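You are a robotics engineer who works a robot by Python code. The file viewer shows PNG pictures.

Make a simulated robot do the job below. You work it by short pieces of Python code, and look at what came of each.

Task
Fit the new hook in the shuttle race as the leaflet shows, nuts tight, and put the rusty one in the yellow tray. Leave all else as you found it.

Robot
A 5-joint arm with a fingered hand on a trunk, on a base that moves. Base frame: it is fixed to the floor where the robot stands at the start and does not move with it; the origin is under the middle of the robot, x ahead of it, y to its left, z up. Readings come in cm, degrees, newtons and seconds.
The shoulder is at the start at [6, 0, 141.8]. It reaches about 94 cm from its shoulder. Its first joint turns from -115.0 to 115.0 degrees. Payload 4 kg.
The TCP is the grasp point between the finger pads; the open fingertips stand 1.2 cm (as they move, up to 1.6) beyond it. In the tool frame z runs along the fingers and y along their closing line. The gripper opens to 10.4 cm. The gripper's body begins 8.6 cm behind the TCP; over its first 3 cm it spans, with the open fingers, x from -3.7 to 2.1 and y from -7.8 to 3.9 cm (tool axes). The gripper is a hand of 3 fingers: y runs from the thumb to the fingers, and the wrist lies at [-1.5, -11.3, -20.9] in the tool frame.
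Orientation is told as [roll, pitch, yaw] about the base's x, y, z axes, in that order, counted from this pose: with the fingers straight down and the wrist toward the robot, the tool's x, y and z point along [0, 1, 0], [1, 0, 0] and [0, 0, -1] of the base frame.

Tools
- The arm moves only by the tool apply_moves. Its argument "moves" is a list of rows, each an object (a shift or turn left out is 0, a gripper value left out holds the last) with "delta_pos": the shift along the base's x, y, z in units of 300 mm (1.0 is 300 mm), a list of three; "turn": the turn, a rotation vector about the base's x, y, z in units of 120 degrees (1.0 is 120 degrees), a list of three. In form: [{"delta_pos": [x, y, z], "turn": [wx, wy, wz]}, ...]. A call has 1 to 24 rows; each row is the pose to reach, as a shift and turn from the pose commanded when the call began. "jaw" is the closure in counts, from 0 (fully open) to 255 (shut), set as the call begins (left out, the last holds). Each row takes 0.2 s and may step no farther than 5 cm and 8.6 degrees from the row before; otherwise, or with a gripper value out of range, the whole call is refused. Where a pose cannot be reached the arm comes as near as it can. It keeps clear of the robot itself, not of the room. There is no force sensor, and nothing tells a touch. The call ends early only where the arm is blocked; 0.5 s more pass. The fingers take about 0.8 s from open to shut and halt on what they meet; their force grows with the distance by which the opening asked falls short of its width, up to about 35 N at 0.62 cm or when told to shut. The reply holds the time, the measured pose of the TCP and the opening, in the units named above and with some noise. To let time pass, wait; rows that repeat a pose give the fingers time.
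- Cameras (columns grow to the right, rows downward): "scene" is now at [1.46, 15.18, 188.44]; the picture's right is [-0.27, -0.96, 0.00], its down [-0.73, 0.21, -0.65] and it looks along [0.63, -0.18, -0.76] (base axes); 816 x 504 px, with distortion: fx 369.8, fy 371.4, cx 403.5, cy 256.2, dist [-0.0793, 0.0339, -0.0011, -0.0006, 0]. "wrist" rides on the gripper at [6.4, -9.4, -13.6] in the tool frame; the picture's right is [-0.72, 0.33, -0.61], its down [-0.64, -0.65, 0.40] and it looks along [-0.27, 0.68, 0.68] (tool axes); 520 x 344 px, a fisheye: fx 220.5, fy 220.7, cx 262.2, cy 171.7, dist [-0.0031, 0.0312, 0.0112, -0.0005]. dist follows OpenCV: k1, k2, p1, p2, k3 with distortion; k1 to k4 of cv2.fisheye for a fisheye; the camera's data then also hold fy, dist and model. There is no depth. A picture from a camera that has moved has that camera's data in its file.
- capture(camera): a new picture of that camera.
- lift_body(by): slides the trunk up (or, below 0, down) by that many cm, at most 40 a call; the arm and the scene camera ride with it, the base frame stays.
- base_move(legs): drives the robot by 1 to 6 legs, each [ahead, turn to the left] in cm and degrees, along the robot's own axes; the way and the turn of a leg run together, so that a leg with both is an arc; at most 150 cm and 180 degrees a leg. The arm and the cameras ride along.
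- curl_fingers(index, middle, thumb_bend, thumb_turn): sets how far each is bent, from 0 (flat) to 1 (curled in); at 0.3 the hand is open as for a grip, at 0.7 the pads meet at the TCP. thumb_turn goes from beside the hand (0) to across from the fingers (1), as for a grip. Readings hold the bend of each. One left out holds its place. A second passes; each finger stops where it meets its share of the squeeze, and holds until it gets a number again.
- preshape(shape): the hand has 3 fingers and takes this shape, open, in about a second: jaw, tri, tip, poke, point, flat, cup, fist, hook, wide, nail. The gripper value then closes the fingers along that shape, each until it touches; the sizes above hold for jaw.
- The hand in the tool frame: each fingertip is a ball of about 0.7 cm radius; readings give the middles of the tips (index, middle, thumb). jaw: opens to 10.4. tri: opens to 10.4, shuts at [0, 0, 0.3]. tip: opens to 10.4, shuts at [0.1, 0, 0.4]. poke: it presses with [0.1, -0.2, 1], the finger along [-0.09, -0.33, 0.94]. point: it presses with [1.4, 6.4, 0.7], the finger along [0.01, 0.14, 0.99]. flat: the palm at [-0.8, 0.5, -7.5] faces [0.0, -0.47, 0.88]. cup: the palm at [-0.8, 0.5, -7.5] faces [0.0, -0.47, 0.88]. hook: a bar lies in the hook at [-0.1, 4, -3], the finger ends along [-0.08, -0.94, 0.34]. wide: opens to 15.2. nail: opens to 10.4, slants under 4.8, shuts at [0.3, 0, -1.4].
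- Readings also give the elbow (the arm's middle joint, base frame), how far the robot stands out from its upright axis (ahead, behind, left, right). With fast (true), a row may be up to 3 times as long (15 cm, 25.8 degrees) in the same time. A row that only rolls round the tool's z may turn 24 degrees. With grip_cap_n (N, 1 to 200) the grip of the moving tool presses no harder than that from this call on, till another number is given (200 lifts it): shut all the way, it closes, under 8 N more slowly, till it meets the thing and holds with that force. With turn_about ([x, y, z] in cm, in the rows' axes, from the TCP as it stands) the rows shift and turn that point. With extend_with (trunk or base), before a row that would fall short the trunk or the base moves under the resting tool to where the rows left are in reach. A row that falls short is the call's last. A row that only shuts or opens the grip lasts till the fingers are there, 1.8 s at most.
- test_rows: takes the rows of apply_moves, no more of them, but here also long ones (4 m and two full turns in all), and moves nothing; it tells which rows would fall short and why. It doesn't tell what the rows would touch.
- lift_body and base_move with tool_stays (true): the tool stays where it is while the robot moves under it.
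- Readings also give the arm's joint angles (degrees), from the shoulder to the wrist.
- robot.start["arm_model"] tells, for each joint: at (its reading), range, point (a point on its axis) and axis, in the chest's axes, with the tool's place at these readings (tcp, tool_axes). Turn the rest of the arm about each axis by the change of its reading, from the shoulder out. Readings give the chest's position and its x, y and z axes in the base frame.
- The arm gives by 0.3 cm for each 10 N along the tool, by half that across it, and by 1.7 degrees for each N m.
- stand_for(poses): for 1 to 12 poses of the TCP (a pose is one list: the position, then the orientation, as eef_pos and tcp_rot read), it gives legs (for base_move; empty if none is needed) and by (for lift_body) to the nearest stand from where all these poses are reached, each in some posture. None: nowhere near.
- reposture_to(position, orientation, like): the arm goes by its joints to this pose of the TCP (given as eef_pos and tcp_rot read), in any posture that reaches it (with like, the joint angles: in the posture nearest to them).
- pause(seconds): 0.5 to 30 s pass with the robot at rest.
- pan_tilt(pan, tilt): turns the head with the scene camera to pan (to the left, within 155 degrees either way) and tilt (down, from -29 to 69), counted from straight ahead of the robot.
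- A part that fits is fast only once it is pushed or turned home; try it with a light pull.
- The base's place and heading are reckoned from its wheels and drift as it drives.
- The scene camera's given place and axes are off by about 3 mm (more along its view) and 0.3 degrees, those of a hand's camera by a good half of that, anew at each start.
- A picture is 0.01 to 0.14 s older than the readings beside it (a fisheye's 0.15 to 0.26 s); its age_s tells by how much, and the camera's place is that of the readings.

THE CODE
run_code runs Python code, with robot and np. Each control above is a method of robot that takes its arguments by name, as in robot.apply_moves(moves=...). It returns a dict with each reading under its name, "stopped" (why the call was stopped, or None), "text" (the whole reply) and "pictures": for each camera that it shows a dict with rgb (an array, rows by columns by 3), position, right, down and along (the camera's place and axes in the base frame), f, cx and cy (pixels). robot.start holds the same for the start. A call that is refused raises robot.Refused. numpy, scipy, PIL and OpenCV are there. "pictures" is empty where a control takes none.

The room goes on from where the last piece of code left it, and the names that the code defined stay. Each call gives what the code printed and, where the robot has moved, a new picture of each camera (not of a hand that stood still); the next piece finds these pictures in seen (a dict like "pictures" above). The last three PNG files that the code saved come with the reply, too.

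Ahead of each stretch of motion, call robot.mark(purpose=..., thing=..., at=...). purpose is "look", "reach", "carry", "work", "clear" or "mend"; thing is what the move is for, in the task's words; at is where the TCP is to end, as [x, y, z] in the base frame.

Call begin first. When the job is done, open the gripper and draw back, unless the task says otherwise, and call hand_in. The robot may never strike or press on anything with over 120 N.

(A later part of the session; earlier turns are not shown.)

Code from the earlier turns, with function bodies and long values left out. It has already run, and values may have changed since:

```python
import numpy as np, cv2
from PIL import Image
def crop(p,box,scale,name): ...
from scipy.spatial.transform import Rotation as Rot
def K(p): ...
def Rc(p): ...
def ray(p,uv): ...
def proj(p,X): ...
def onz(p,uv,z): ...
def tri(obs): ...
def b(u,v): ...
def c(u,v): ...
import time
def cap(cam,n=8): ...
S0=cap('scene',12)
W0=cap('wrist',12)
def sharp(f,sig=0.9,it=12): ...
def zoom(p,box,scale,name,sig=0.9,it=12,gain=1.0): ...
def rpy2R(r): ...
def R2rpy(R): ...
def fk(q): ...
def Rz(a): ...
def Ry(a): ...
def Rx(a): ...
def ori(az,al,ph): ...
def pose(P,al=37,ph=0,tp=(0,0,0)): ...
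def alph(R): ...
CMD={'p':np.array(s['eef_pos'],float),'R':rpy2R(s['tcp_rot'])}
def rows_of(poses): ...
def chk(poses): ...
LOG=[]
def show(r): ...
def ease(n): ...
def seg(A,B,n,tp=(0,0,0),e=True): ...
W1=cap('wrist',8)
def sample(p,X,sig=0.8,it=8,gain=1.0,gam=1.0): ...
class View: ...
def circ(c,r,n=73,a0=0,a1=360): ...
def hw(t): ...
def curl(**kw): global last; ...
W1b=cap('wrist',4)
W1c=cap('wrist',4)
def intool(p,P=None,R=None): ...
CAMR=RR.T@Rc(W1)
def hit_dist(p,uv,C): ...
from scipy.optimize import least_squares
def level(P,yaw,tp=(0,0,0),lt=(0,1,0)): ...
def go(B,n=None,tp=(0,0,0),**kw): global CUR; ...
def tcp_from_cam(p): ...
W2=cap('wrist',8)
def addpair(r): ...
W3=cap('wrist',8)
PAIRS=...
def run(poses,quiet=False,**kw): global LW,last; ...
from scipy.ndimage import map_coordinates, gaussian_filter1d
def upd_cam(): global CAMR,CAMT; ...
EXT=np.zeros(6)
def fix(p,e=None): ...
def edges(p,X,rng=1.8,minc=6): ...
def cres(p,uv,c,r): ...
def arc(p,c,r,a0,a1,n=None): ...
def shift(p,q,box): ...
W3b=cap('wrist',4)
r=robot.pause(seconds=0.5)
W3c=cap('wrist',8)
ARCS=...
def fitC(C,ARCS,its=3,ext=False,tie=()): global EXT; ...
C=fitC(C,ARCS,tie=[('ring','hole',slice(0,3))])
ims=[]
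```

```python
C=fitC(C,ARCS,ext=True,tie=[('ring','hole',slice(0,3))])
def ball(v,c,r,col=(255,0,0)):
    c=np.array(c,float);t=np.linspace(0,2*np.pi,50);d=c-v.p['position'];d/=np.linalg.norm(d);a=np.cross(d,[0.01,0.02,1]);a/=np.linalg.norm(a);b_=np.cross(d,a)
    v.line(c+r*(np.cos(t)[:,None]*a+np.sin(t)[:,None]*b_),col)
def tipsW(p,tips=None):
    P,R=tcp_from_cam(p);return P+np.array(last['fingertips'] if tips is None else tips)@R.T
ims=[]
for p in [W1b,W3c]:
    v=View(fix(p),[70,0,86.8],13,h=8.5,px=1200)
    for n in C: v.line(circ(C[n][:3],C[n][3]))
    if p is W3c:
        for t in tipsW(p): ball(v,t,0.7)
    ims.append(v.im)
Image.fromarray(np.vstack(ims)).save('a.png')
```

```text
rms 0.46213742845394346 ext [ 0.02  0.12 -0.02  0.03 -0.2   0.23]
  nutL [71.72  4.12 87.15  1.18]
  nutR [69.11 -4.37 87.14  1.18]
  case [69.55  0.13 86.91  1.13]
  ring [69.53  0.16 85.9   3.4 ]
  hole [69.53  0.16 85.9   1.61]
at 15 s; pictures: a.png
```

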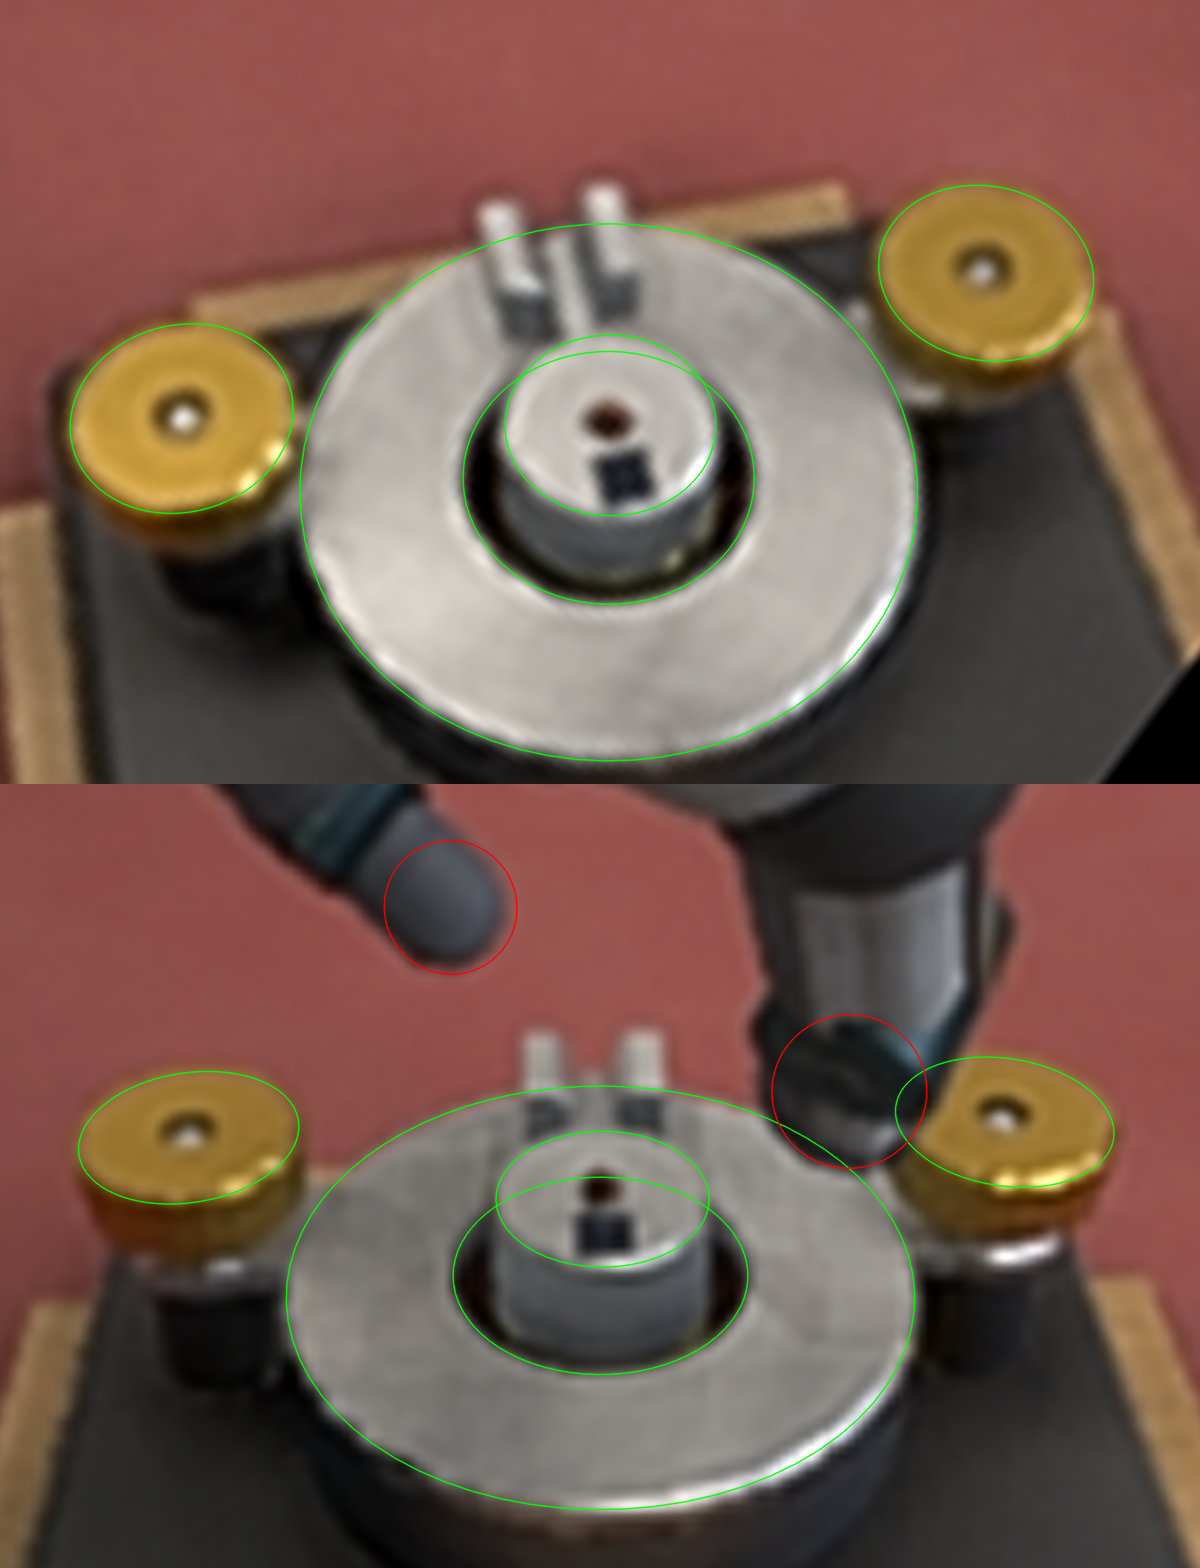

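```python
def actual(tp=(0,0,0),p=None):
    P,R=tcp_from_cam(p or LW);return P+R@np.array(tp,float)
def settle(n=6):
    global last,LW
    r=robot.pause(seconds=0.5);last=r;LW=cap('wrist',n);PAIRS.append((r['eef_pos'],r['tcp_rot'],{k:v for k,v in LW.items() if k not in('rgb','f32')}));return LW
LW=W3c
OFF=actual()-CMD['p'];print('offset',OFF)
TP=(0,0,0.39)
G_case=np.array([69.55,0.13,86.73]);al,ph=level(G_case,31,TP);OR_case=(al,ph)
robot.mark(purpose='reach',thing='bobbin case',at=list(G_case))
r=go([*(G_case-OFF),al,ph],n=5,tp=TP,jaw=175)
W4=settle();print(actual(TP),tipsW(W4))
v=View(fix(W4),[70,0,86.8],11,h=8,px=1200)
for t in tipsW(W4): ball(v,t,0.7)
v.line(circ(C['case'][:3],C['case'][3])).line(circ(C['nutL'][:3],C['nutL'][3])).line(circ(C['ring'][:3],C['ring'][3])).save('a.png')
```

```text
offset [-0.15 -0.18  0.07]
t 15.9 stopped None pos [69.57, 0.39, 87.44] rot [-25.7, -0.1, 31.1] open 3.36 tips [[-0.03, 2.31, 0.32], [-0.83, -0.35, -4.68], [-0.04, -2.43, 0.27]] bend [0.58, 0.93, 0.57, 1.0] q [-1.2, 54.8, 0.0, 97.1, 0.0, -15.9, -38.6]
  cmd [69.61  0.45 87.01] [-25.61   0.    31.16] err [-0.04 -0.06  0.43] [-0.03 -0.13 -0.06]
  by camera [69.44  0.29 87.4 ] err [-0.17 -0.16  0.38] [-0.05 -0.1  -0.08]
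[69.5   0.28 87.03] [[71.36  1.38 87.08]
 [68.43  1.34 91.96]
 [67.41 -0.96 87.15]]
at 16 s; pictures: scene, wrist, a.png
```

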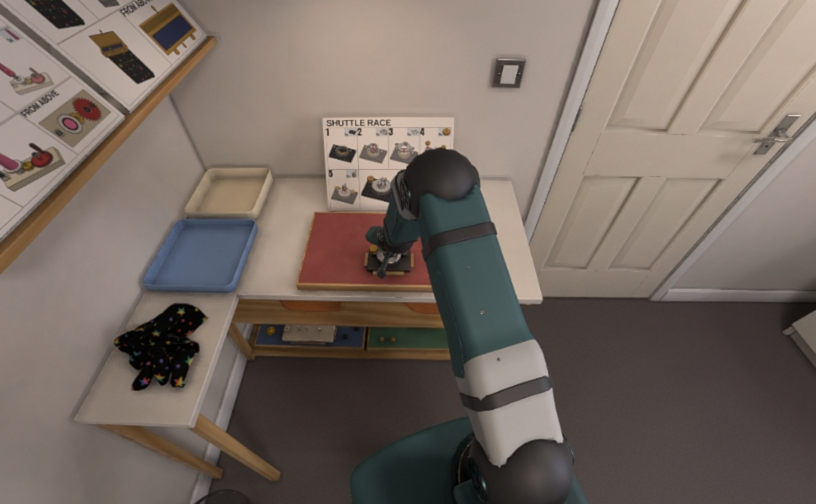

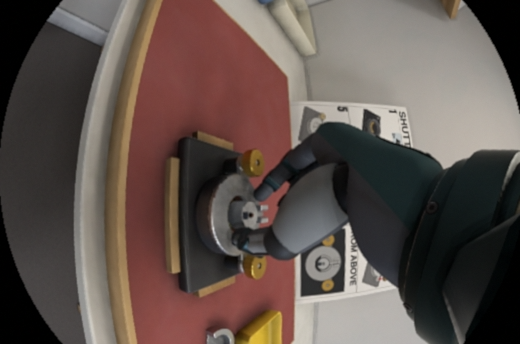

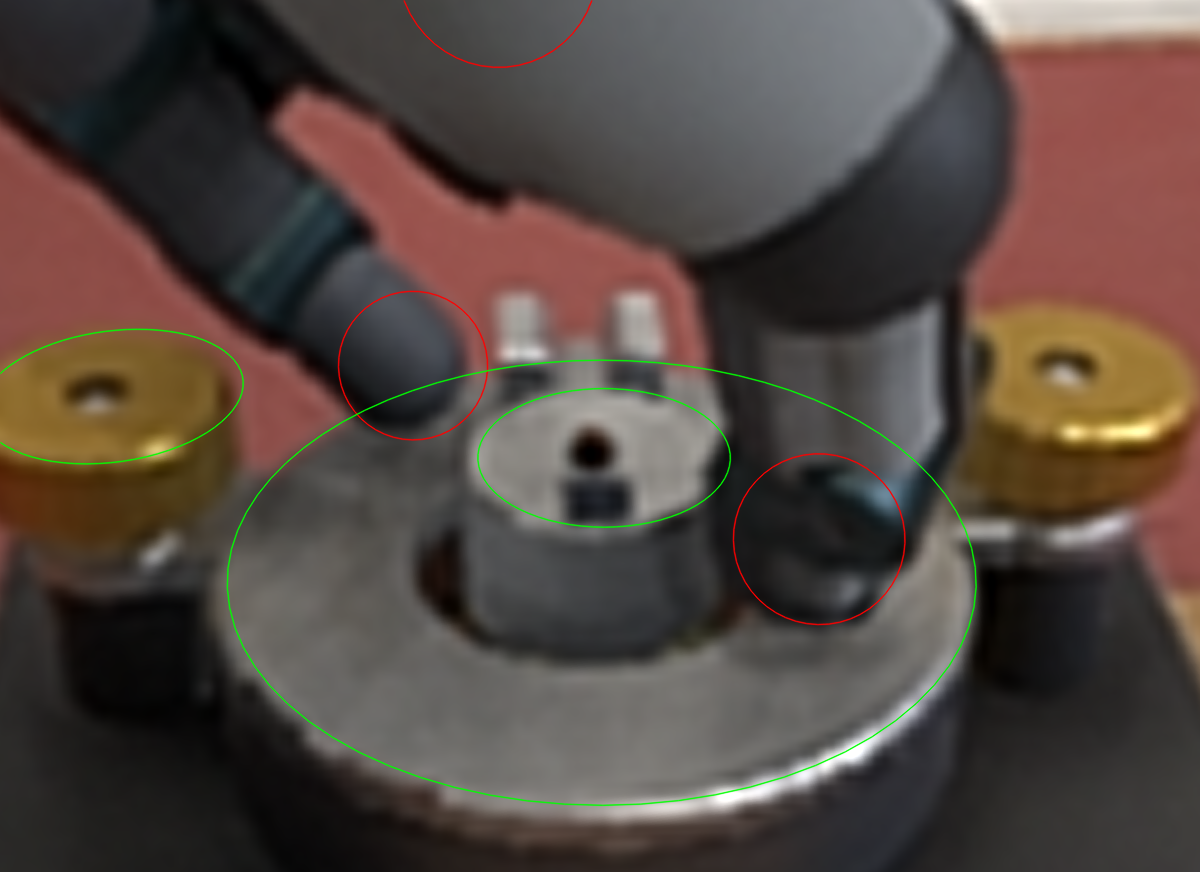

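```python
ARCS+=[(W4,'nutL',-90,90),(W4,'nutL',130,230),(W4,'nutR',-90,10),(W4,'nutR',130,230),(W4,'case',40,230),(W4,'ring',100,200),(W4,'hole',70,130)]
C=fitC(C,ARCS,ext=True,tie=[('ring','hole',slice(0,3))],its=4)
for p,rr,w in PAIRS:
    R=rpy2R(rr);print(R.T@(w['position']-p),Rot.from_matrix(R.T@Rc(w)@CAMR.T).as_rotvec(degrees=True))
print(last['text'])
v=View(fix(W4),[70,0,86.8],11,h=8,px=1200,gam=0.7)
for t in tipsW(W4): ball(v,t,0.7)
v.line(circ(C['case'][:3],C['case'][3])).line(circ(C['nutL'][:3],C['nutL'][3])).line(circ(C['ring'][:3],C['ring'][3])).line(circ(C['nutR'][:3],C['nutR'][3])).save('a.png')
S4=cap('scene',8);View(S4,[70,0,86],20,px=900,gam=0.7).save('b.png')
```

```text
rms 0.5657137985124951 ext [ 0.02  0.05  0.03  0.01 -0.64  0.05]
  nutL [71.79  4.23 86.92  1.18]
  nutR [69.22 -4.36 86.91  1.19]
  case [69.6   0.22 86.74  1.13]
  ring [69.62  0.21 85.62  3.44]
  hole [69.62  0.21 85.62  1.62]
[  6.24  -9.39 -13.65] [-0.   -0.11  0.08]
[  6.23  -9.28 -13.65] [ 0.07  0.12 -0.03]
[  6.3   -9.36 -13.65] [ 0.01  0.07 -0.07]
[  6.35  -9.31 -13.56] [ 0.01  0.06 -0.07]
[  6.42  -9.46 -13.69] [-0.1   0.02 -0.02]
[  6.38  -9.53 -13.63] [-0.   -0.06  0.03]
[  6.4   -9.53 -13.63] [ 0.01 -0.11  0.09]
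[  6.33  -9.56 -13.6 ] [ 0.05 -0.   -0.  ]
[  6.44  -9.48 -13.61] [ 0.13 -0.12 -0.05]
time: 16.4
eef_pos: [69.53, 0.42, 87.46]
tcp_rot: [-25.7, -0.4, 31.1]
opening: 3.13
shape: tip
bend: [0.57, 0.93, 0.57, 1.0]
fingertips: [[-0.03, 2.16, 0.37], [-0.83, -0.35, -4.68], [-0.04, -2.43, 0.27]]
joint angles: [-1.2, 54.7, 0.0, 97.2, 0.0, -16.1, -38.6]
elbow: [35.9, 0.52, 136.11]
trunk travel left (down, up): [-71.1, 27.9]
robot x, y, heading: [-0.38, 0.43, -0.0]
stands out: [73.5, 28.6, 32.6, 32.6]
chest position: [-0.08, -0.05, 119.79]
chest axes: [[1.0, 0.0, 0.0006], [0.0, 1.0, 0.0], [-0.0006, 0.0, 1.0]]
head pan, tilt: [-15.8, 49.4]
at 16 s; pictures: a.png, b.png
```

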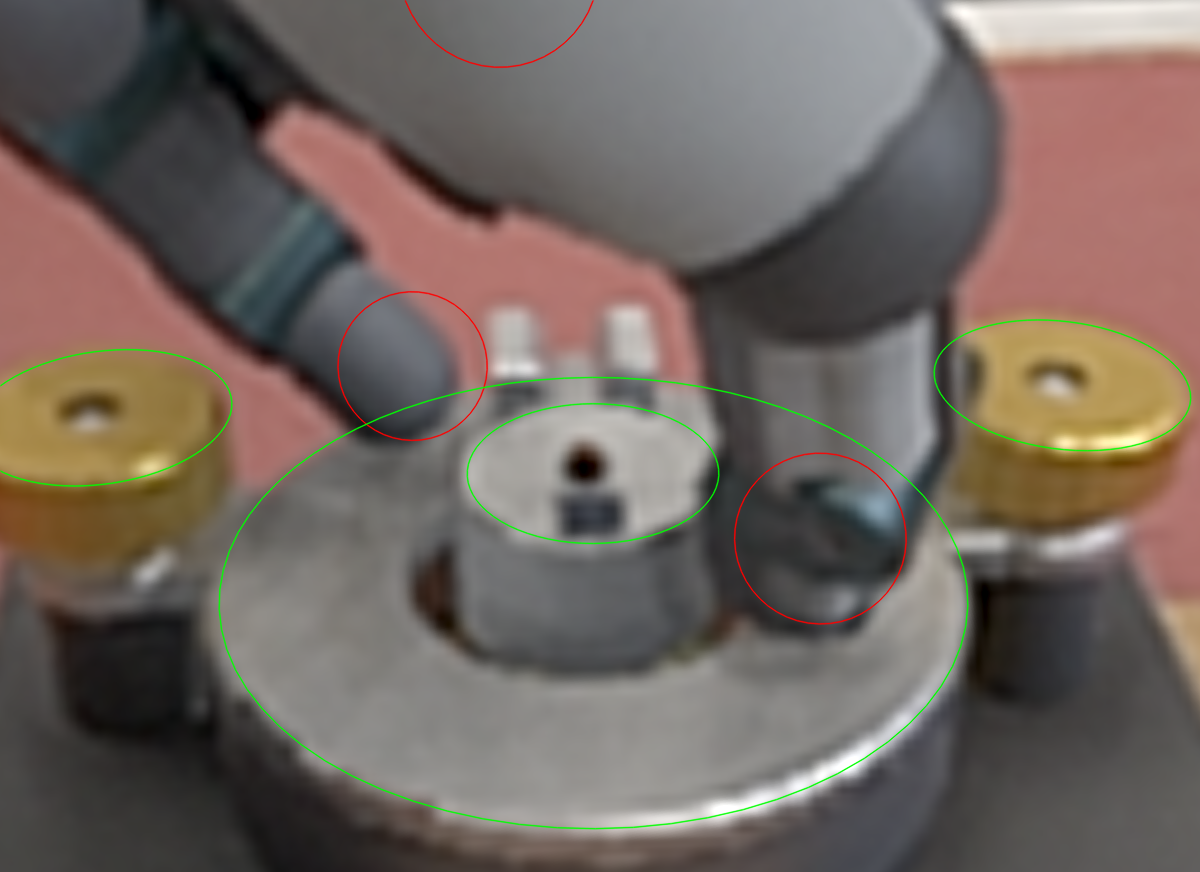

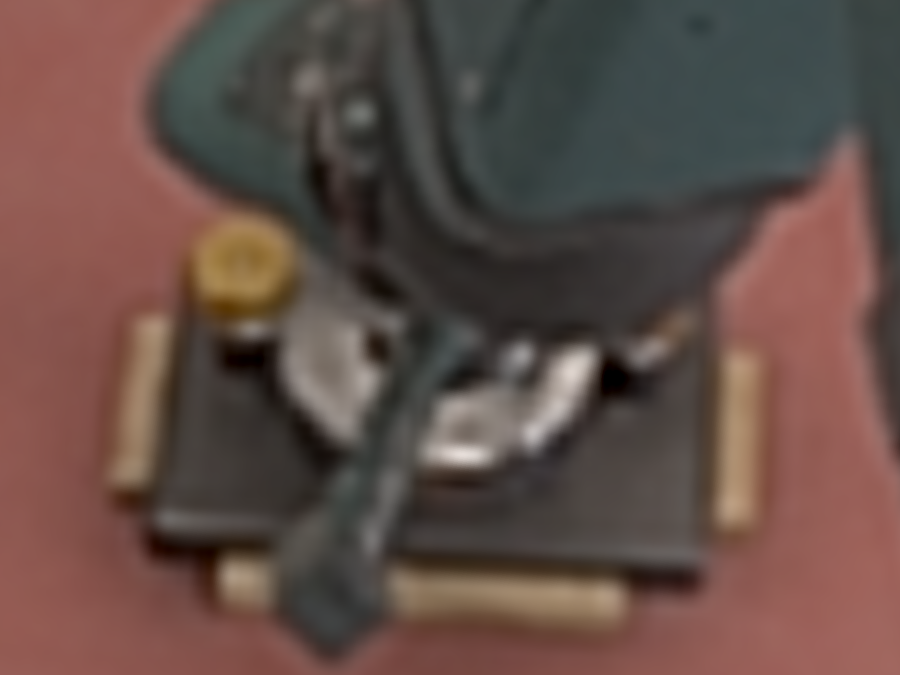

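```python
ARCS=[a for a in ARCS if a[0] is not W4]
EXT=np.array([0.02,0.12,-0.02,0.03,-0.2,0.23])
C={'nutL':np.array([71.72,4.12,87.15,1.18]),'nutR':np.array([69.11,-4.37,87.14,1.18]),'case':np.array([69.55,0.13,86.91,1.13]),'ring':np.array([69.53,0.16,85.9,3.4]),'hole':np.array([69.53,0.16,85.9,1.61])}
for e in LOG:
    d=e if isinstance(e,dict) else e[0]
    print(d['time'],d['chest position'],d['chest axes'][0],d['eef_pos'],fk(d['joint angles'])[0]+[0,0,119.8])
def topv(p,Cc,w,h,px=700,**k): return View(fix(p),Cc,w,h=h,px=px,mode='top',**k)
a=topv(W3c,[67,2,83.3],24,18,px=800).im;b_=topv(W4,[67,2,83.3],24,18,px=800).im;c_=topv(W1b,[67,2,83.3],24,18,px=800).im
g=lambda x:cv2.cvtColor(x,cv2.COLOR_RGB2GRAY)
Image.fromarray(np.vstack([np.hstack([a,b_]),np.hstack([c_,np.dstack([g(a),g(b_),g(b_)])])])).save('a.png')
C4=fitC({k:v.copy() for k,v in C.items()},[(W4,'nutL',-90,90),(W4,'nutL',130,230),(W4,'nutR',-90,10),(W4,'nutR',130,230),(W4,'case',40,230)]+[a for a in ARCS if a[0] is W3c and a[1] in('nutL','nutR','case')])
```

```text
3.5 [0.06, -0.03, 141.77] [1.0, 0.0, -0.0001] [71.95, -0.05, 121.0] [71.88 -0.1  99.13]
12.2 [-0.04, -0.0, 119.84] [1.0, 0.0, 0.0001] [69.61, -0.28, 92.03] [69.62 -0.16 92.08]
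14.2 [-0.03, 0.01, 119.84] [1.0, 0.0, 0.0] [69.66, -0.03, 89.67] [69.6  -0.04 89.7 ]
15.9 [-0.07, -0.05, 119.8] [1.0, 0.0, 0.0005] [69.57, 0.39, 87.44] [69.58  0.31 87.28]
rms 0.4568858999391587 ext [ 0.02  0.12 -0.02  0.03 -0.2   0.23]
  nutL [72.11  4.15 86.88  1.21]
  nutR [69.56 -4.67 86.77  1.23]
  case [69.65  0.11 86.85  1.16]
at 16 s; pictures: a.png
```

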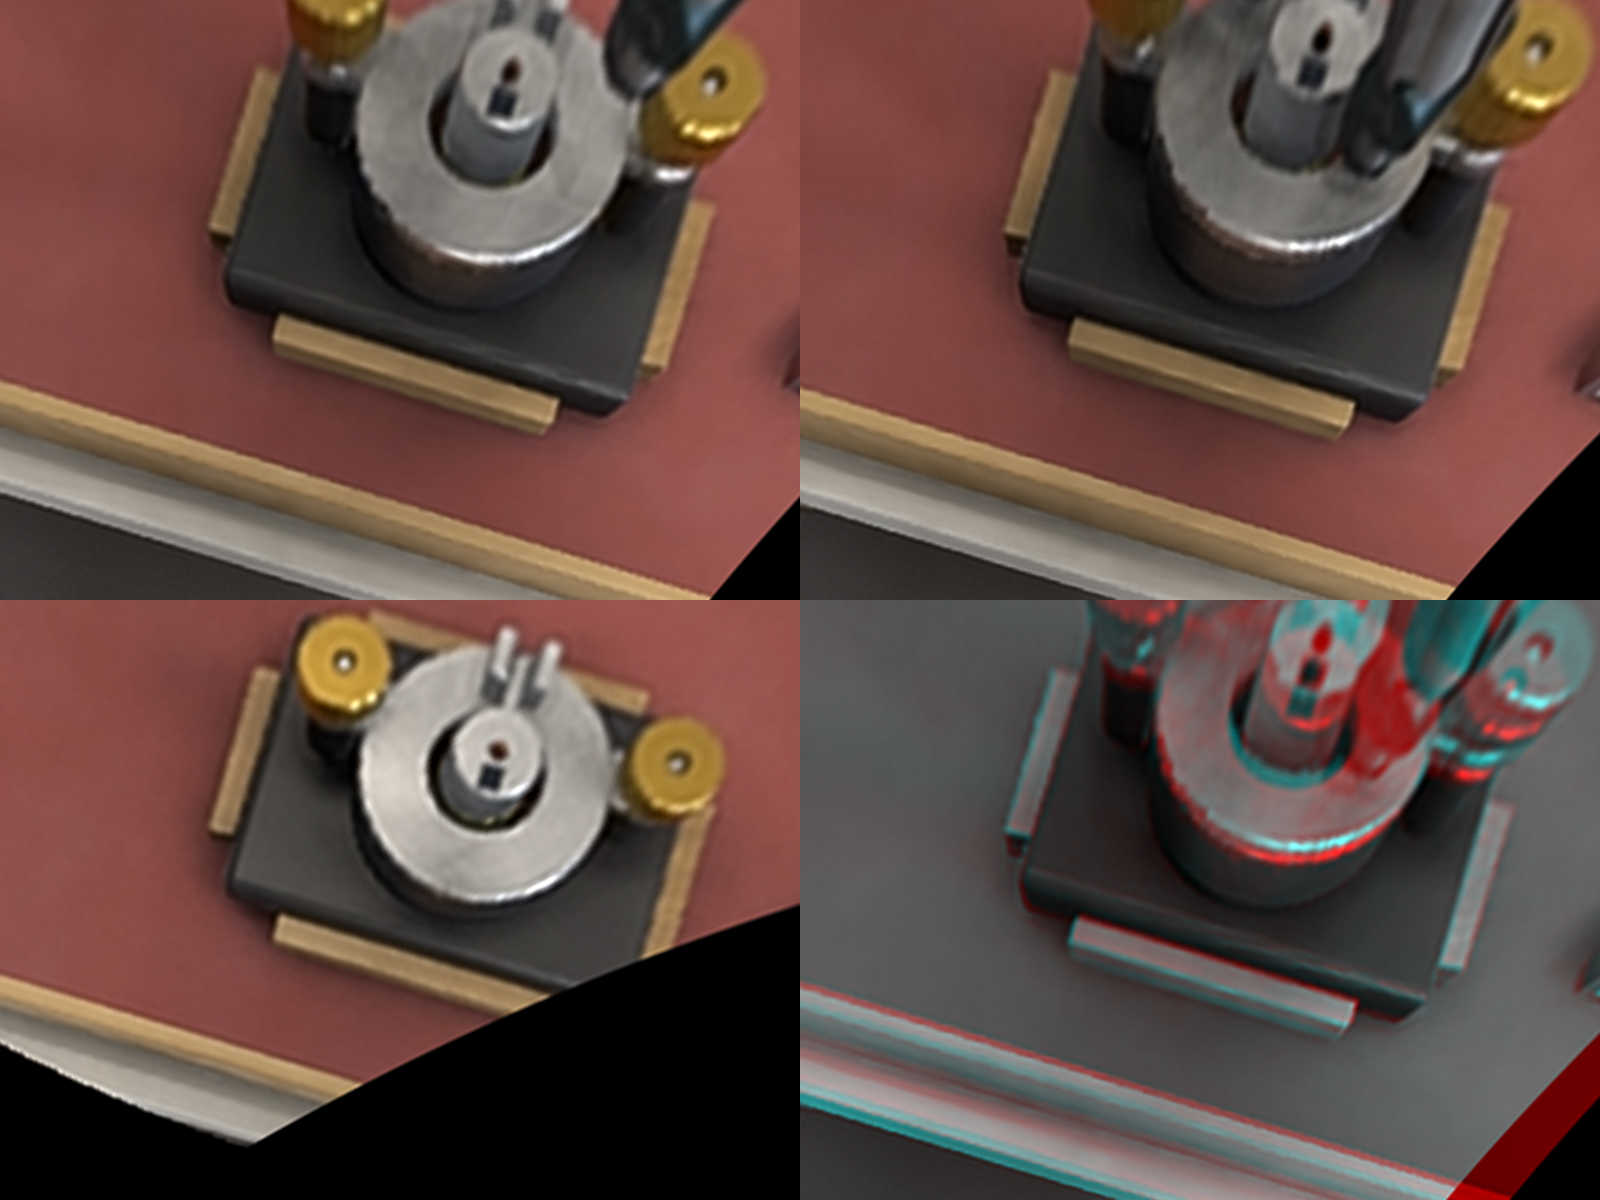

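```python
r=go([*(G_case-OFF+[0,0,0.33]),*OR_case],n=2,tp=TP)
W5=settle();show(last);print(last['chest axes'],actual(TP),tipsW(W5))
v=View(fix(W5),[70,0,86.8],11,h=8,px=1200,gam=0.7)
for t in tipsW(W5): ball(v,t,0.7)
v.line(circ(C['case'][:3],C['case'][3])).line(circ(C['nutL'][:3],C['nutL'][3])).line(circ(C['ring'][:3],C['ring'][3])).line(circ(C['nutR'][:3],C['nutR'][3])).save('a.png')
```

```text
t 17.0 stopped None pos [69.55, 0.32, 87.32] rot [-25.7, 0.0, 31.2] open 3.14 tips [[0.02, 2.3, 0.4], [-0.83, -0.35, -4.68], [-0.04, -2.43, 0.27]] bend [0.57, 0.93, 0.58, 1.0] q [-1.2, 54.6, 0.0, 97.2, 0.0, -15.8, -38.6]
  cmd [69.61  0.45 87.34] [-25.61   0.    31.16] err [-0.06 -0.13 -0.02] [-0.08 -0.05  0.04]
  by camera [69.55  0.4  87.4 ] err [-0.06 -0.05  0.06] [-0.04 -0.03 -0.  ]
t 17.5 stopped None pos [69.55, 0.32, 87.32] rot [-25.7, 0.0, 31.2] open 3.21 tips [[-0.01, 2.39, 0.34], [-0.83, -0.35, -4.68], [-0.04, -2.43, 0.27]] bend [0.57, 0.93, 0.57, 1.0] q [-1.2, 54.6, 0.0, 97.3, 0.0, -15.8, -38.6]
  cmd [69.61  0.45 87.34] [-25.61   0.    31.16] err [-0.06 -0.13 -0.02] [-0.08 -0.05  0.04]
[[1.0, 0.0, 0.0002], [0.0, 1.0, -0.0001], [-0.0002, 0.0001, 1.0]] [69.63  0.26 87.05] [[71.67  1.51 87.1 ]
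 [68.58  1.32 91.98]
 [67.54 -0.98 87.18]]
at 18 s; pictures: scene, wrist, a.png
```

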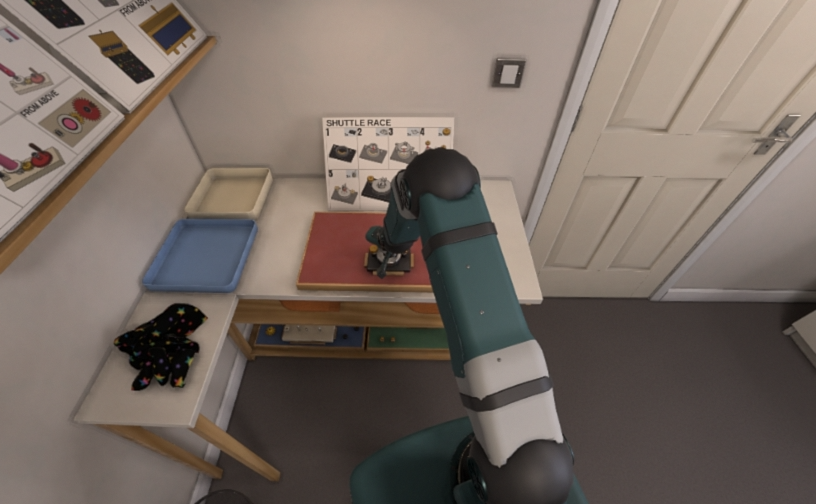

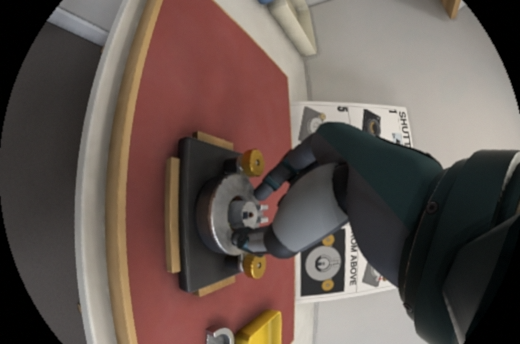

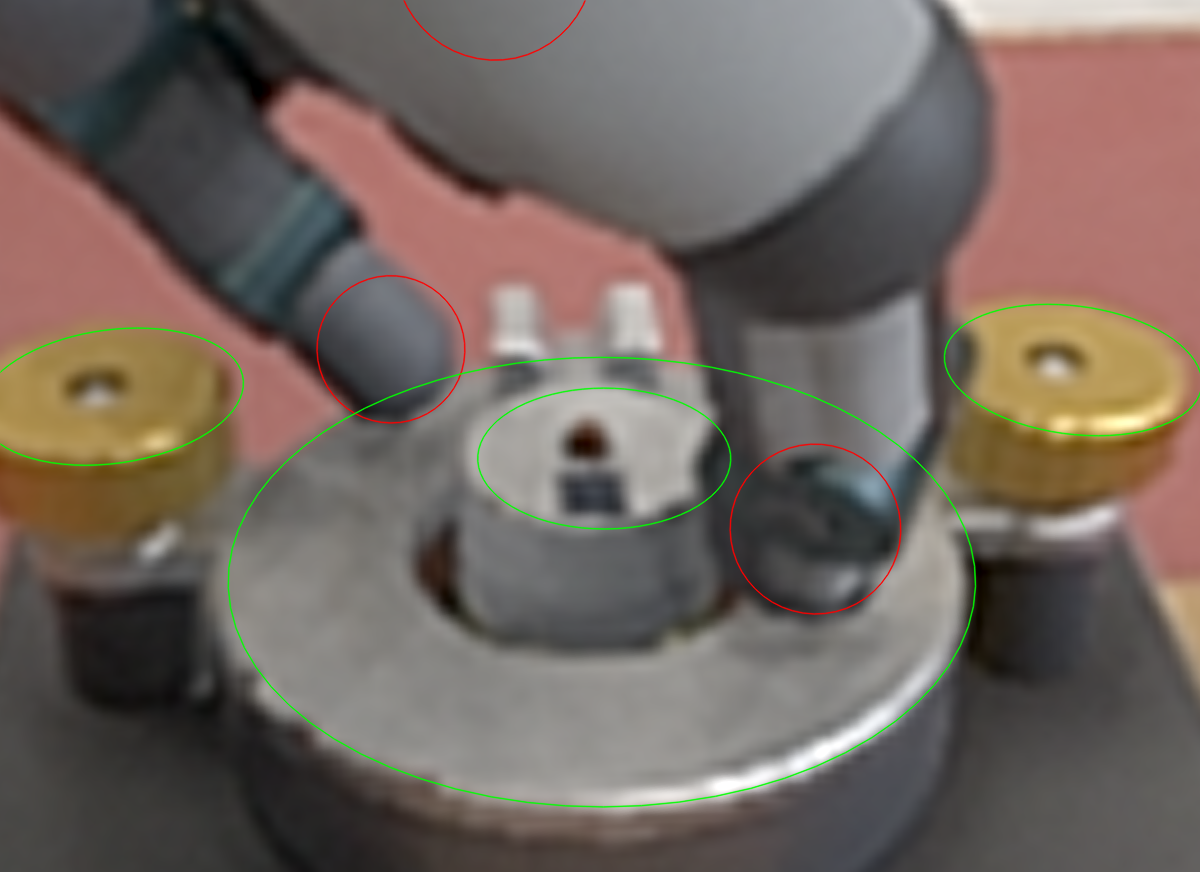

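```python
print(shift(W4,W5,(160,130,215,290)),proj(W5,[66,0,84])-proj(W4,[66,0,84]),shift(W4,W5,(295,100,335,130)),proj(W5,[97,10,88])-proj(W4,[97,10,88]))
print(W4['position'],W5['position'],Rot.from_matrix(Rc(W5)@Rc(W4).T).as_rotvec(degrees=True))
a=zoom(W4,(225,140,305,230),9,None,sig=0.7,it=6,gain=1.5);b_=zoom(W5,(225,140,305,230),9,None,sig=0.7,it=6,gain=1.5)
Image.fromarray(np.hstack([a,b_])).save('a.png')
for p,rr,w in PAIRS[-7:]:
    R=rpy2R(rr);print(p,rr,tcp_from_cam(w)[0],R2rpy(tcp_from_cam(w)[1]))
```

```text
[ 0.07 -0.24] [-1.38  0.22] [0.08 0.01] [ 0.43 -0.08]
[55.31  5.51 96.86] [55.48  5.47 96.95] [0.02 0.28 0.07]
[69.61, -0.28, 92.03] [-0.1, 0.3, -1.4] [69.59 -0.18 92.1 ] [-0.08  0.2  -1.38]
[69.66, -0.03, 89.67] [-25.9, 0.1, 31.0] [69.54 -0.07 89.66] [-25.96   0.09  30.97]
[69.68, -0.03, 89.68] [-25.8, 0.1, 31.0] [69.55 -0.08 89.67] [-25.91   0.07  30.91]
[69.57, 0.39, 87.44] [-25.7, -0.1, 31.1] [69.44  0.29 87.4 ] [-25.7   -0.05  31.08]
[69.53, 0.42, 87.46] [-25.7, -0.4, 31.1] [69.41  0.43 87.39] [-25.82  -0.26  31.09]
[69.55, 0.32, 87.32] [-25.7, 0.0, 31.2] [69.55  0.4  87.4 ] [-25.65  -0.01  31.16]
[69.55, 0.32, 87.32] [-25.7, 0.0, 31.2] [69.54  0.4  87.4 ] [-25.66  -0.03  31.16]
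at 18 s; pictures: a.png
```

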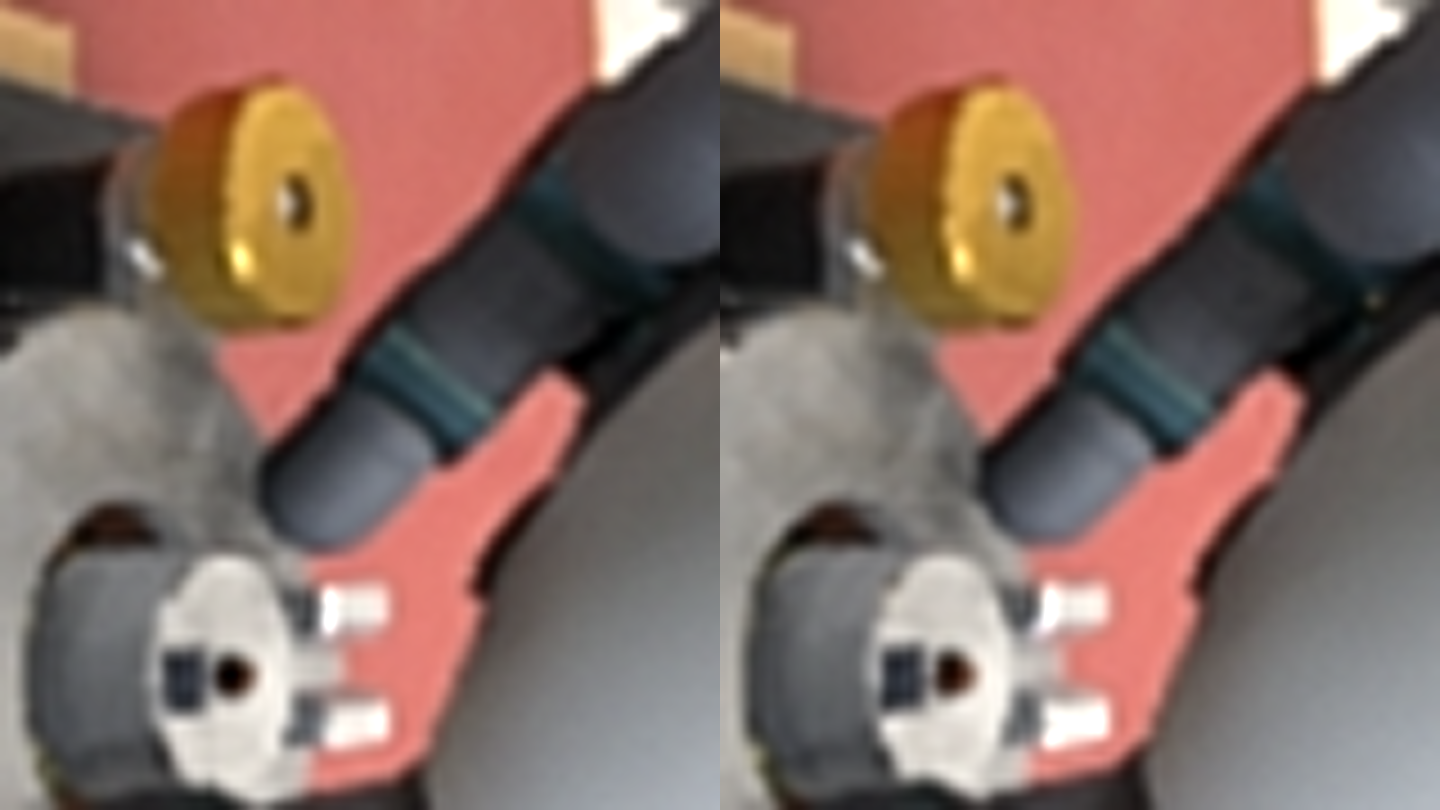

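```python
from scipy.sparse import lil_matrix
def prep(p):
    if 'sp' not in p:
        from scipy.ndimage import spline_filter
        p['sh']=sharp(p.get('f32',p['rgb']),0.7,4);p['sp']=[spline_filter(p['sh'][...,k],3) for k in range(3)]
    return p['sp']
def search(p,q,X,T,rng=2.0,minc=5,test=None):
    "p: picture, q: its current camera, X points, T tangents -> index, edge pixel, normal"
    sp=prep(p);uv=np.atleast_2d(proj(q,X));t=np.atleast_2d(proj(q,X+0.01*T))-uv;t/=np.linalg.norm(t,axis=1)[:,None];n=np.c_[-t[:,1],t[:,0]]
    ss=np.arange(-rng-1.5,rng+1.51,0.1);Q=uv[:,None]+n[:,None]*ss[None,:,None]
    I=np.stack([map_coordinates(sp[k],[Q[...,1],Q[...,0]],order=3,mode='nearest',prefilter=False) for k in range(3)],-1)
    G=np.linalg.norm(gaussian_filter1d(I,3,axis=1,order=1),axis=2)*10
    if test is not None:
        G=G*test(np.roll(I,13,axis=1),np.roll(I,-13,axis=1))
    G[:,:15]=0;G[:,-15:]=0;k=G.argmax(1);i=np.arange(len(uv))
    ok=(G.max(1)>minc)&(G[i,k-1]>0)&(G[i,np.minimum(k+1,len(ss)-1)]>0)
    H,W=sp[0].shape;ok&=(uv[:,0]>4)&(uv[:,0]<W-5)&(uv[:,1]>4)&(uv[:,1]<H-5)&(((X-q['position'])@q['along'])>0)
    if p['model']=='fisheye': ok&=np.hypot(uv[:,0]-262,uv[:,1]-172)<245
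    return i[ok],Q[i,k][ok],n[ok]
red=lambda I:(I[...,0]>1.42*I[...,1])&(I[...,1]<1.25*I[...,2])&(I[...,0]>50)
tan=lambda I:(I[...,0]<1.6*I[...,1])&(I[...,1]>1.17*I[...,2])&(I[...,0]>80)
brass=lambda I:(I[...,1]>1.5*I[...,2])&(I[...,0]>70)
# curves run counter-clockwise seen from above; first argument of a test is the inside
def rect_pts(m,side,t):
    R=Rz(m[3]);c=np.array([[-1,-1],[1,-1],[1,1],[-1,1]])*m[4:6];a=c[side];b_=c[(side+1)%4]
    P=np.c_[a+(b_-a)*t[:,None],0*t]@R.T+m[:3];return P,np.tile(R@np.r_[(b_-a)/np.linalg.norm(b_-a),0],(len(t),1))
def circ_pts(c,t):
    t=np.radians(t);return c[:3]+c[3]*np.c_[np.cos(t),np.sin(t),0*t],np.c_[-np.sin(t),np.cos(t),0*t]
cs=np.array([onz(S0,u,82.4) for u in [(313.5,323),(467.5,324.5),(461.2,257.8),(325.5,256)]]);print(cs)
cm=cs.mean(0);d=cs[3]+cs[2]-cs[0]-cs[1]
MAT=np.array([*cm,np.degrees(np.arctan2(d[1],d[0])),np.linalg.norm(d)/4,np.linalg.norm(cs[0]+cs[3]-cs[1]-cs[2])/4]);print(MAT)
def draw(p,q,curves,name=None,box=None,sc=3):
    box=box or (0,0,p['rgb'].shape[1],p['rgb'].shape[0]);im=np.ascontiguousarray(zoom(p,box,sc,None,it=0))
    for X in curves:
        u=(np.atleast_2d(proj(q,X))-box[:2]+.5)*sc-.5;cv2.polylines(im,[np.round(u*16).astype(np.int32)],False,(0,255,0),1,cv2.LINE_AA,4)
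    if name: Image.fromarray(im).save(name)
    return im
mc=[rect_pts(MAT,k,np.linspace(0,1,30))[0] for k in range(4)]
Image.fromarray(np.vstack([np.hstack([draw(p,fix(p),mc,box=(0,0,380,344),sc=2) for p in pp]) for pp in [(W0,W1b),(W3c,W5)]])).save('a.png')
```

```text
[[ 69.12  26.78  82.4 ]
 [ 54.83 -21.75  82.4 ]
 [ 82.09 -30.27  82.4 ]
 [ 96.92  18.83  82.4 ]]
[ 75.74  -1.6   82.4  -16.66  14.37  25.47]
at 18 s; pictures: a.png
```

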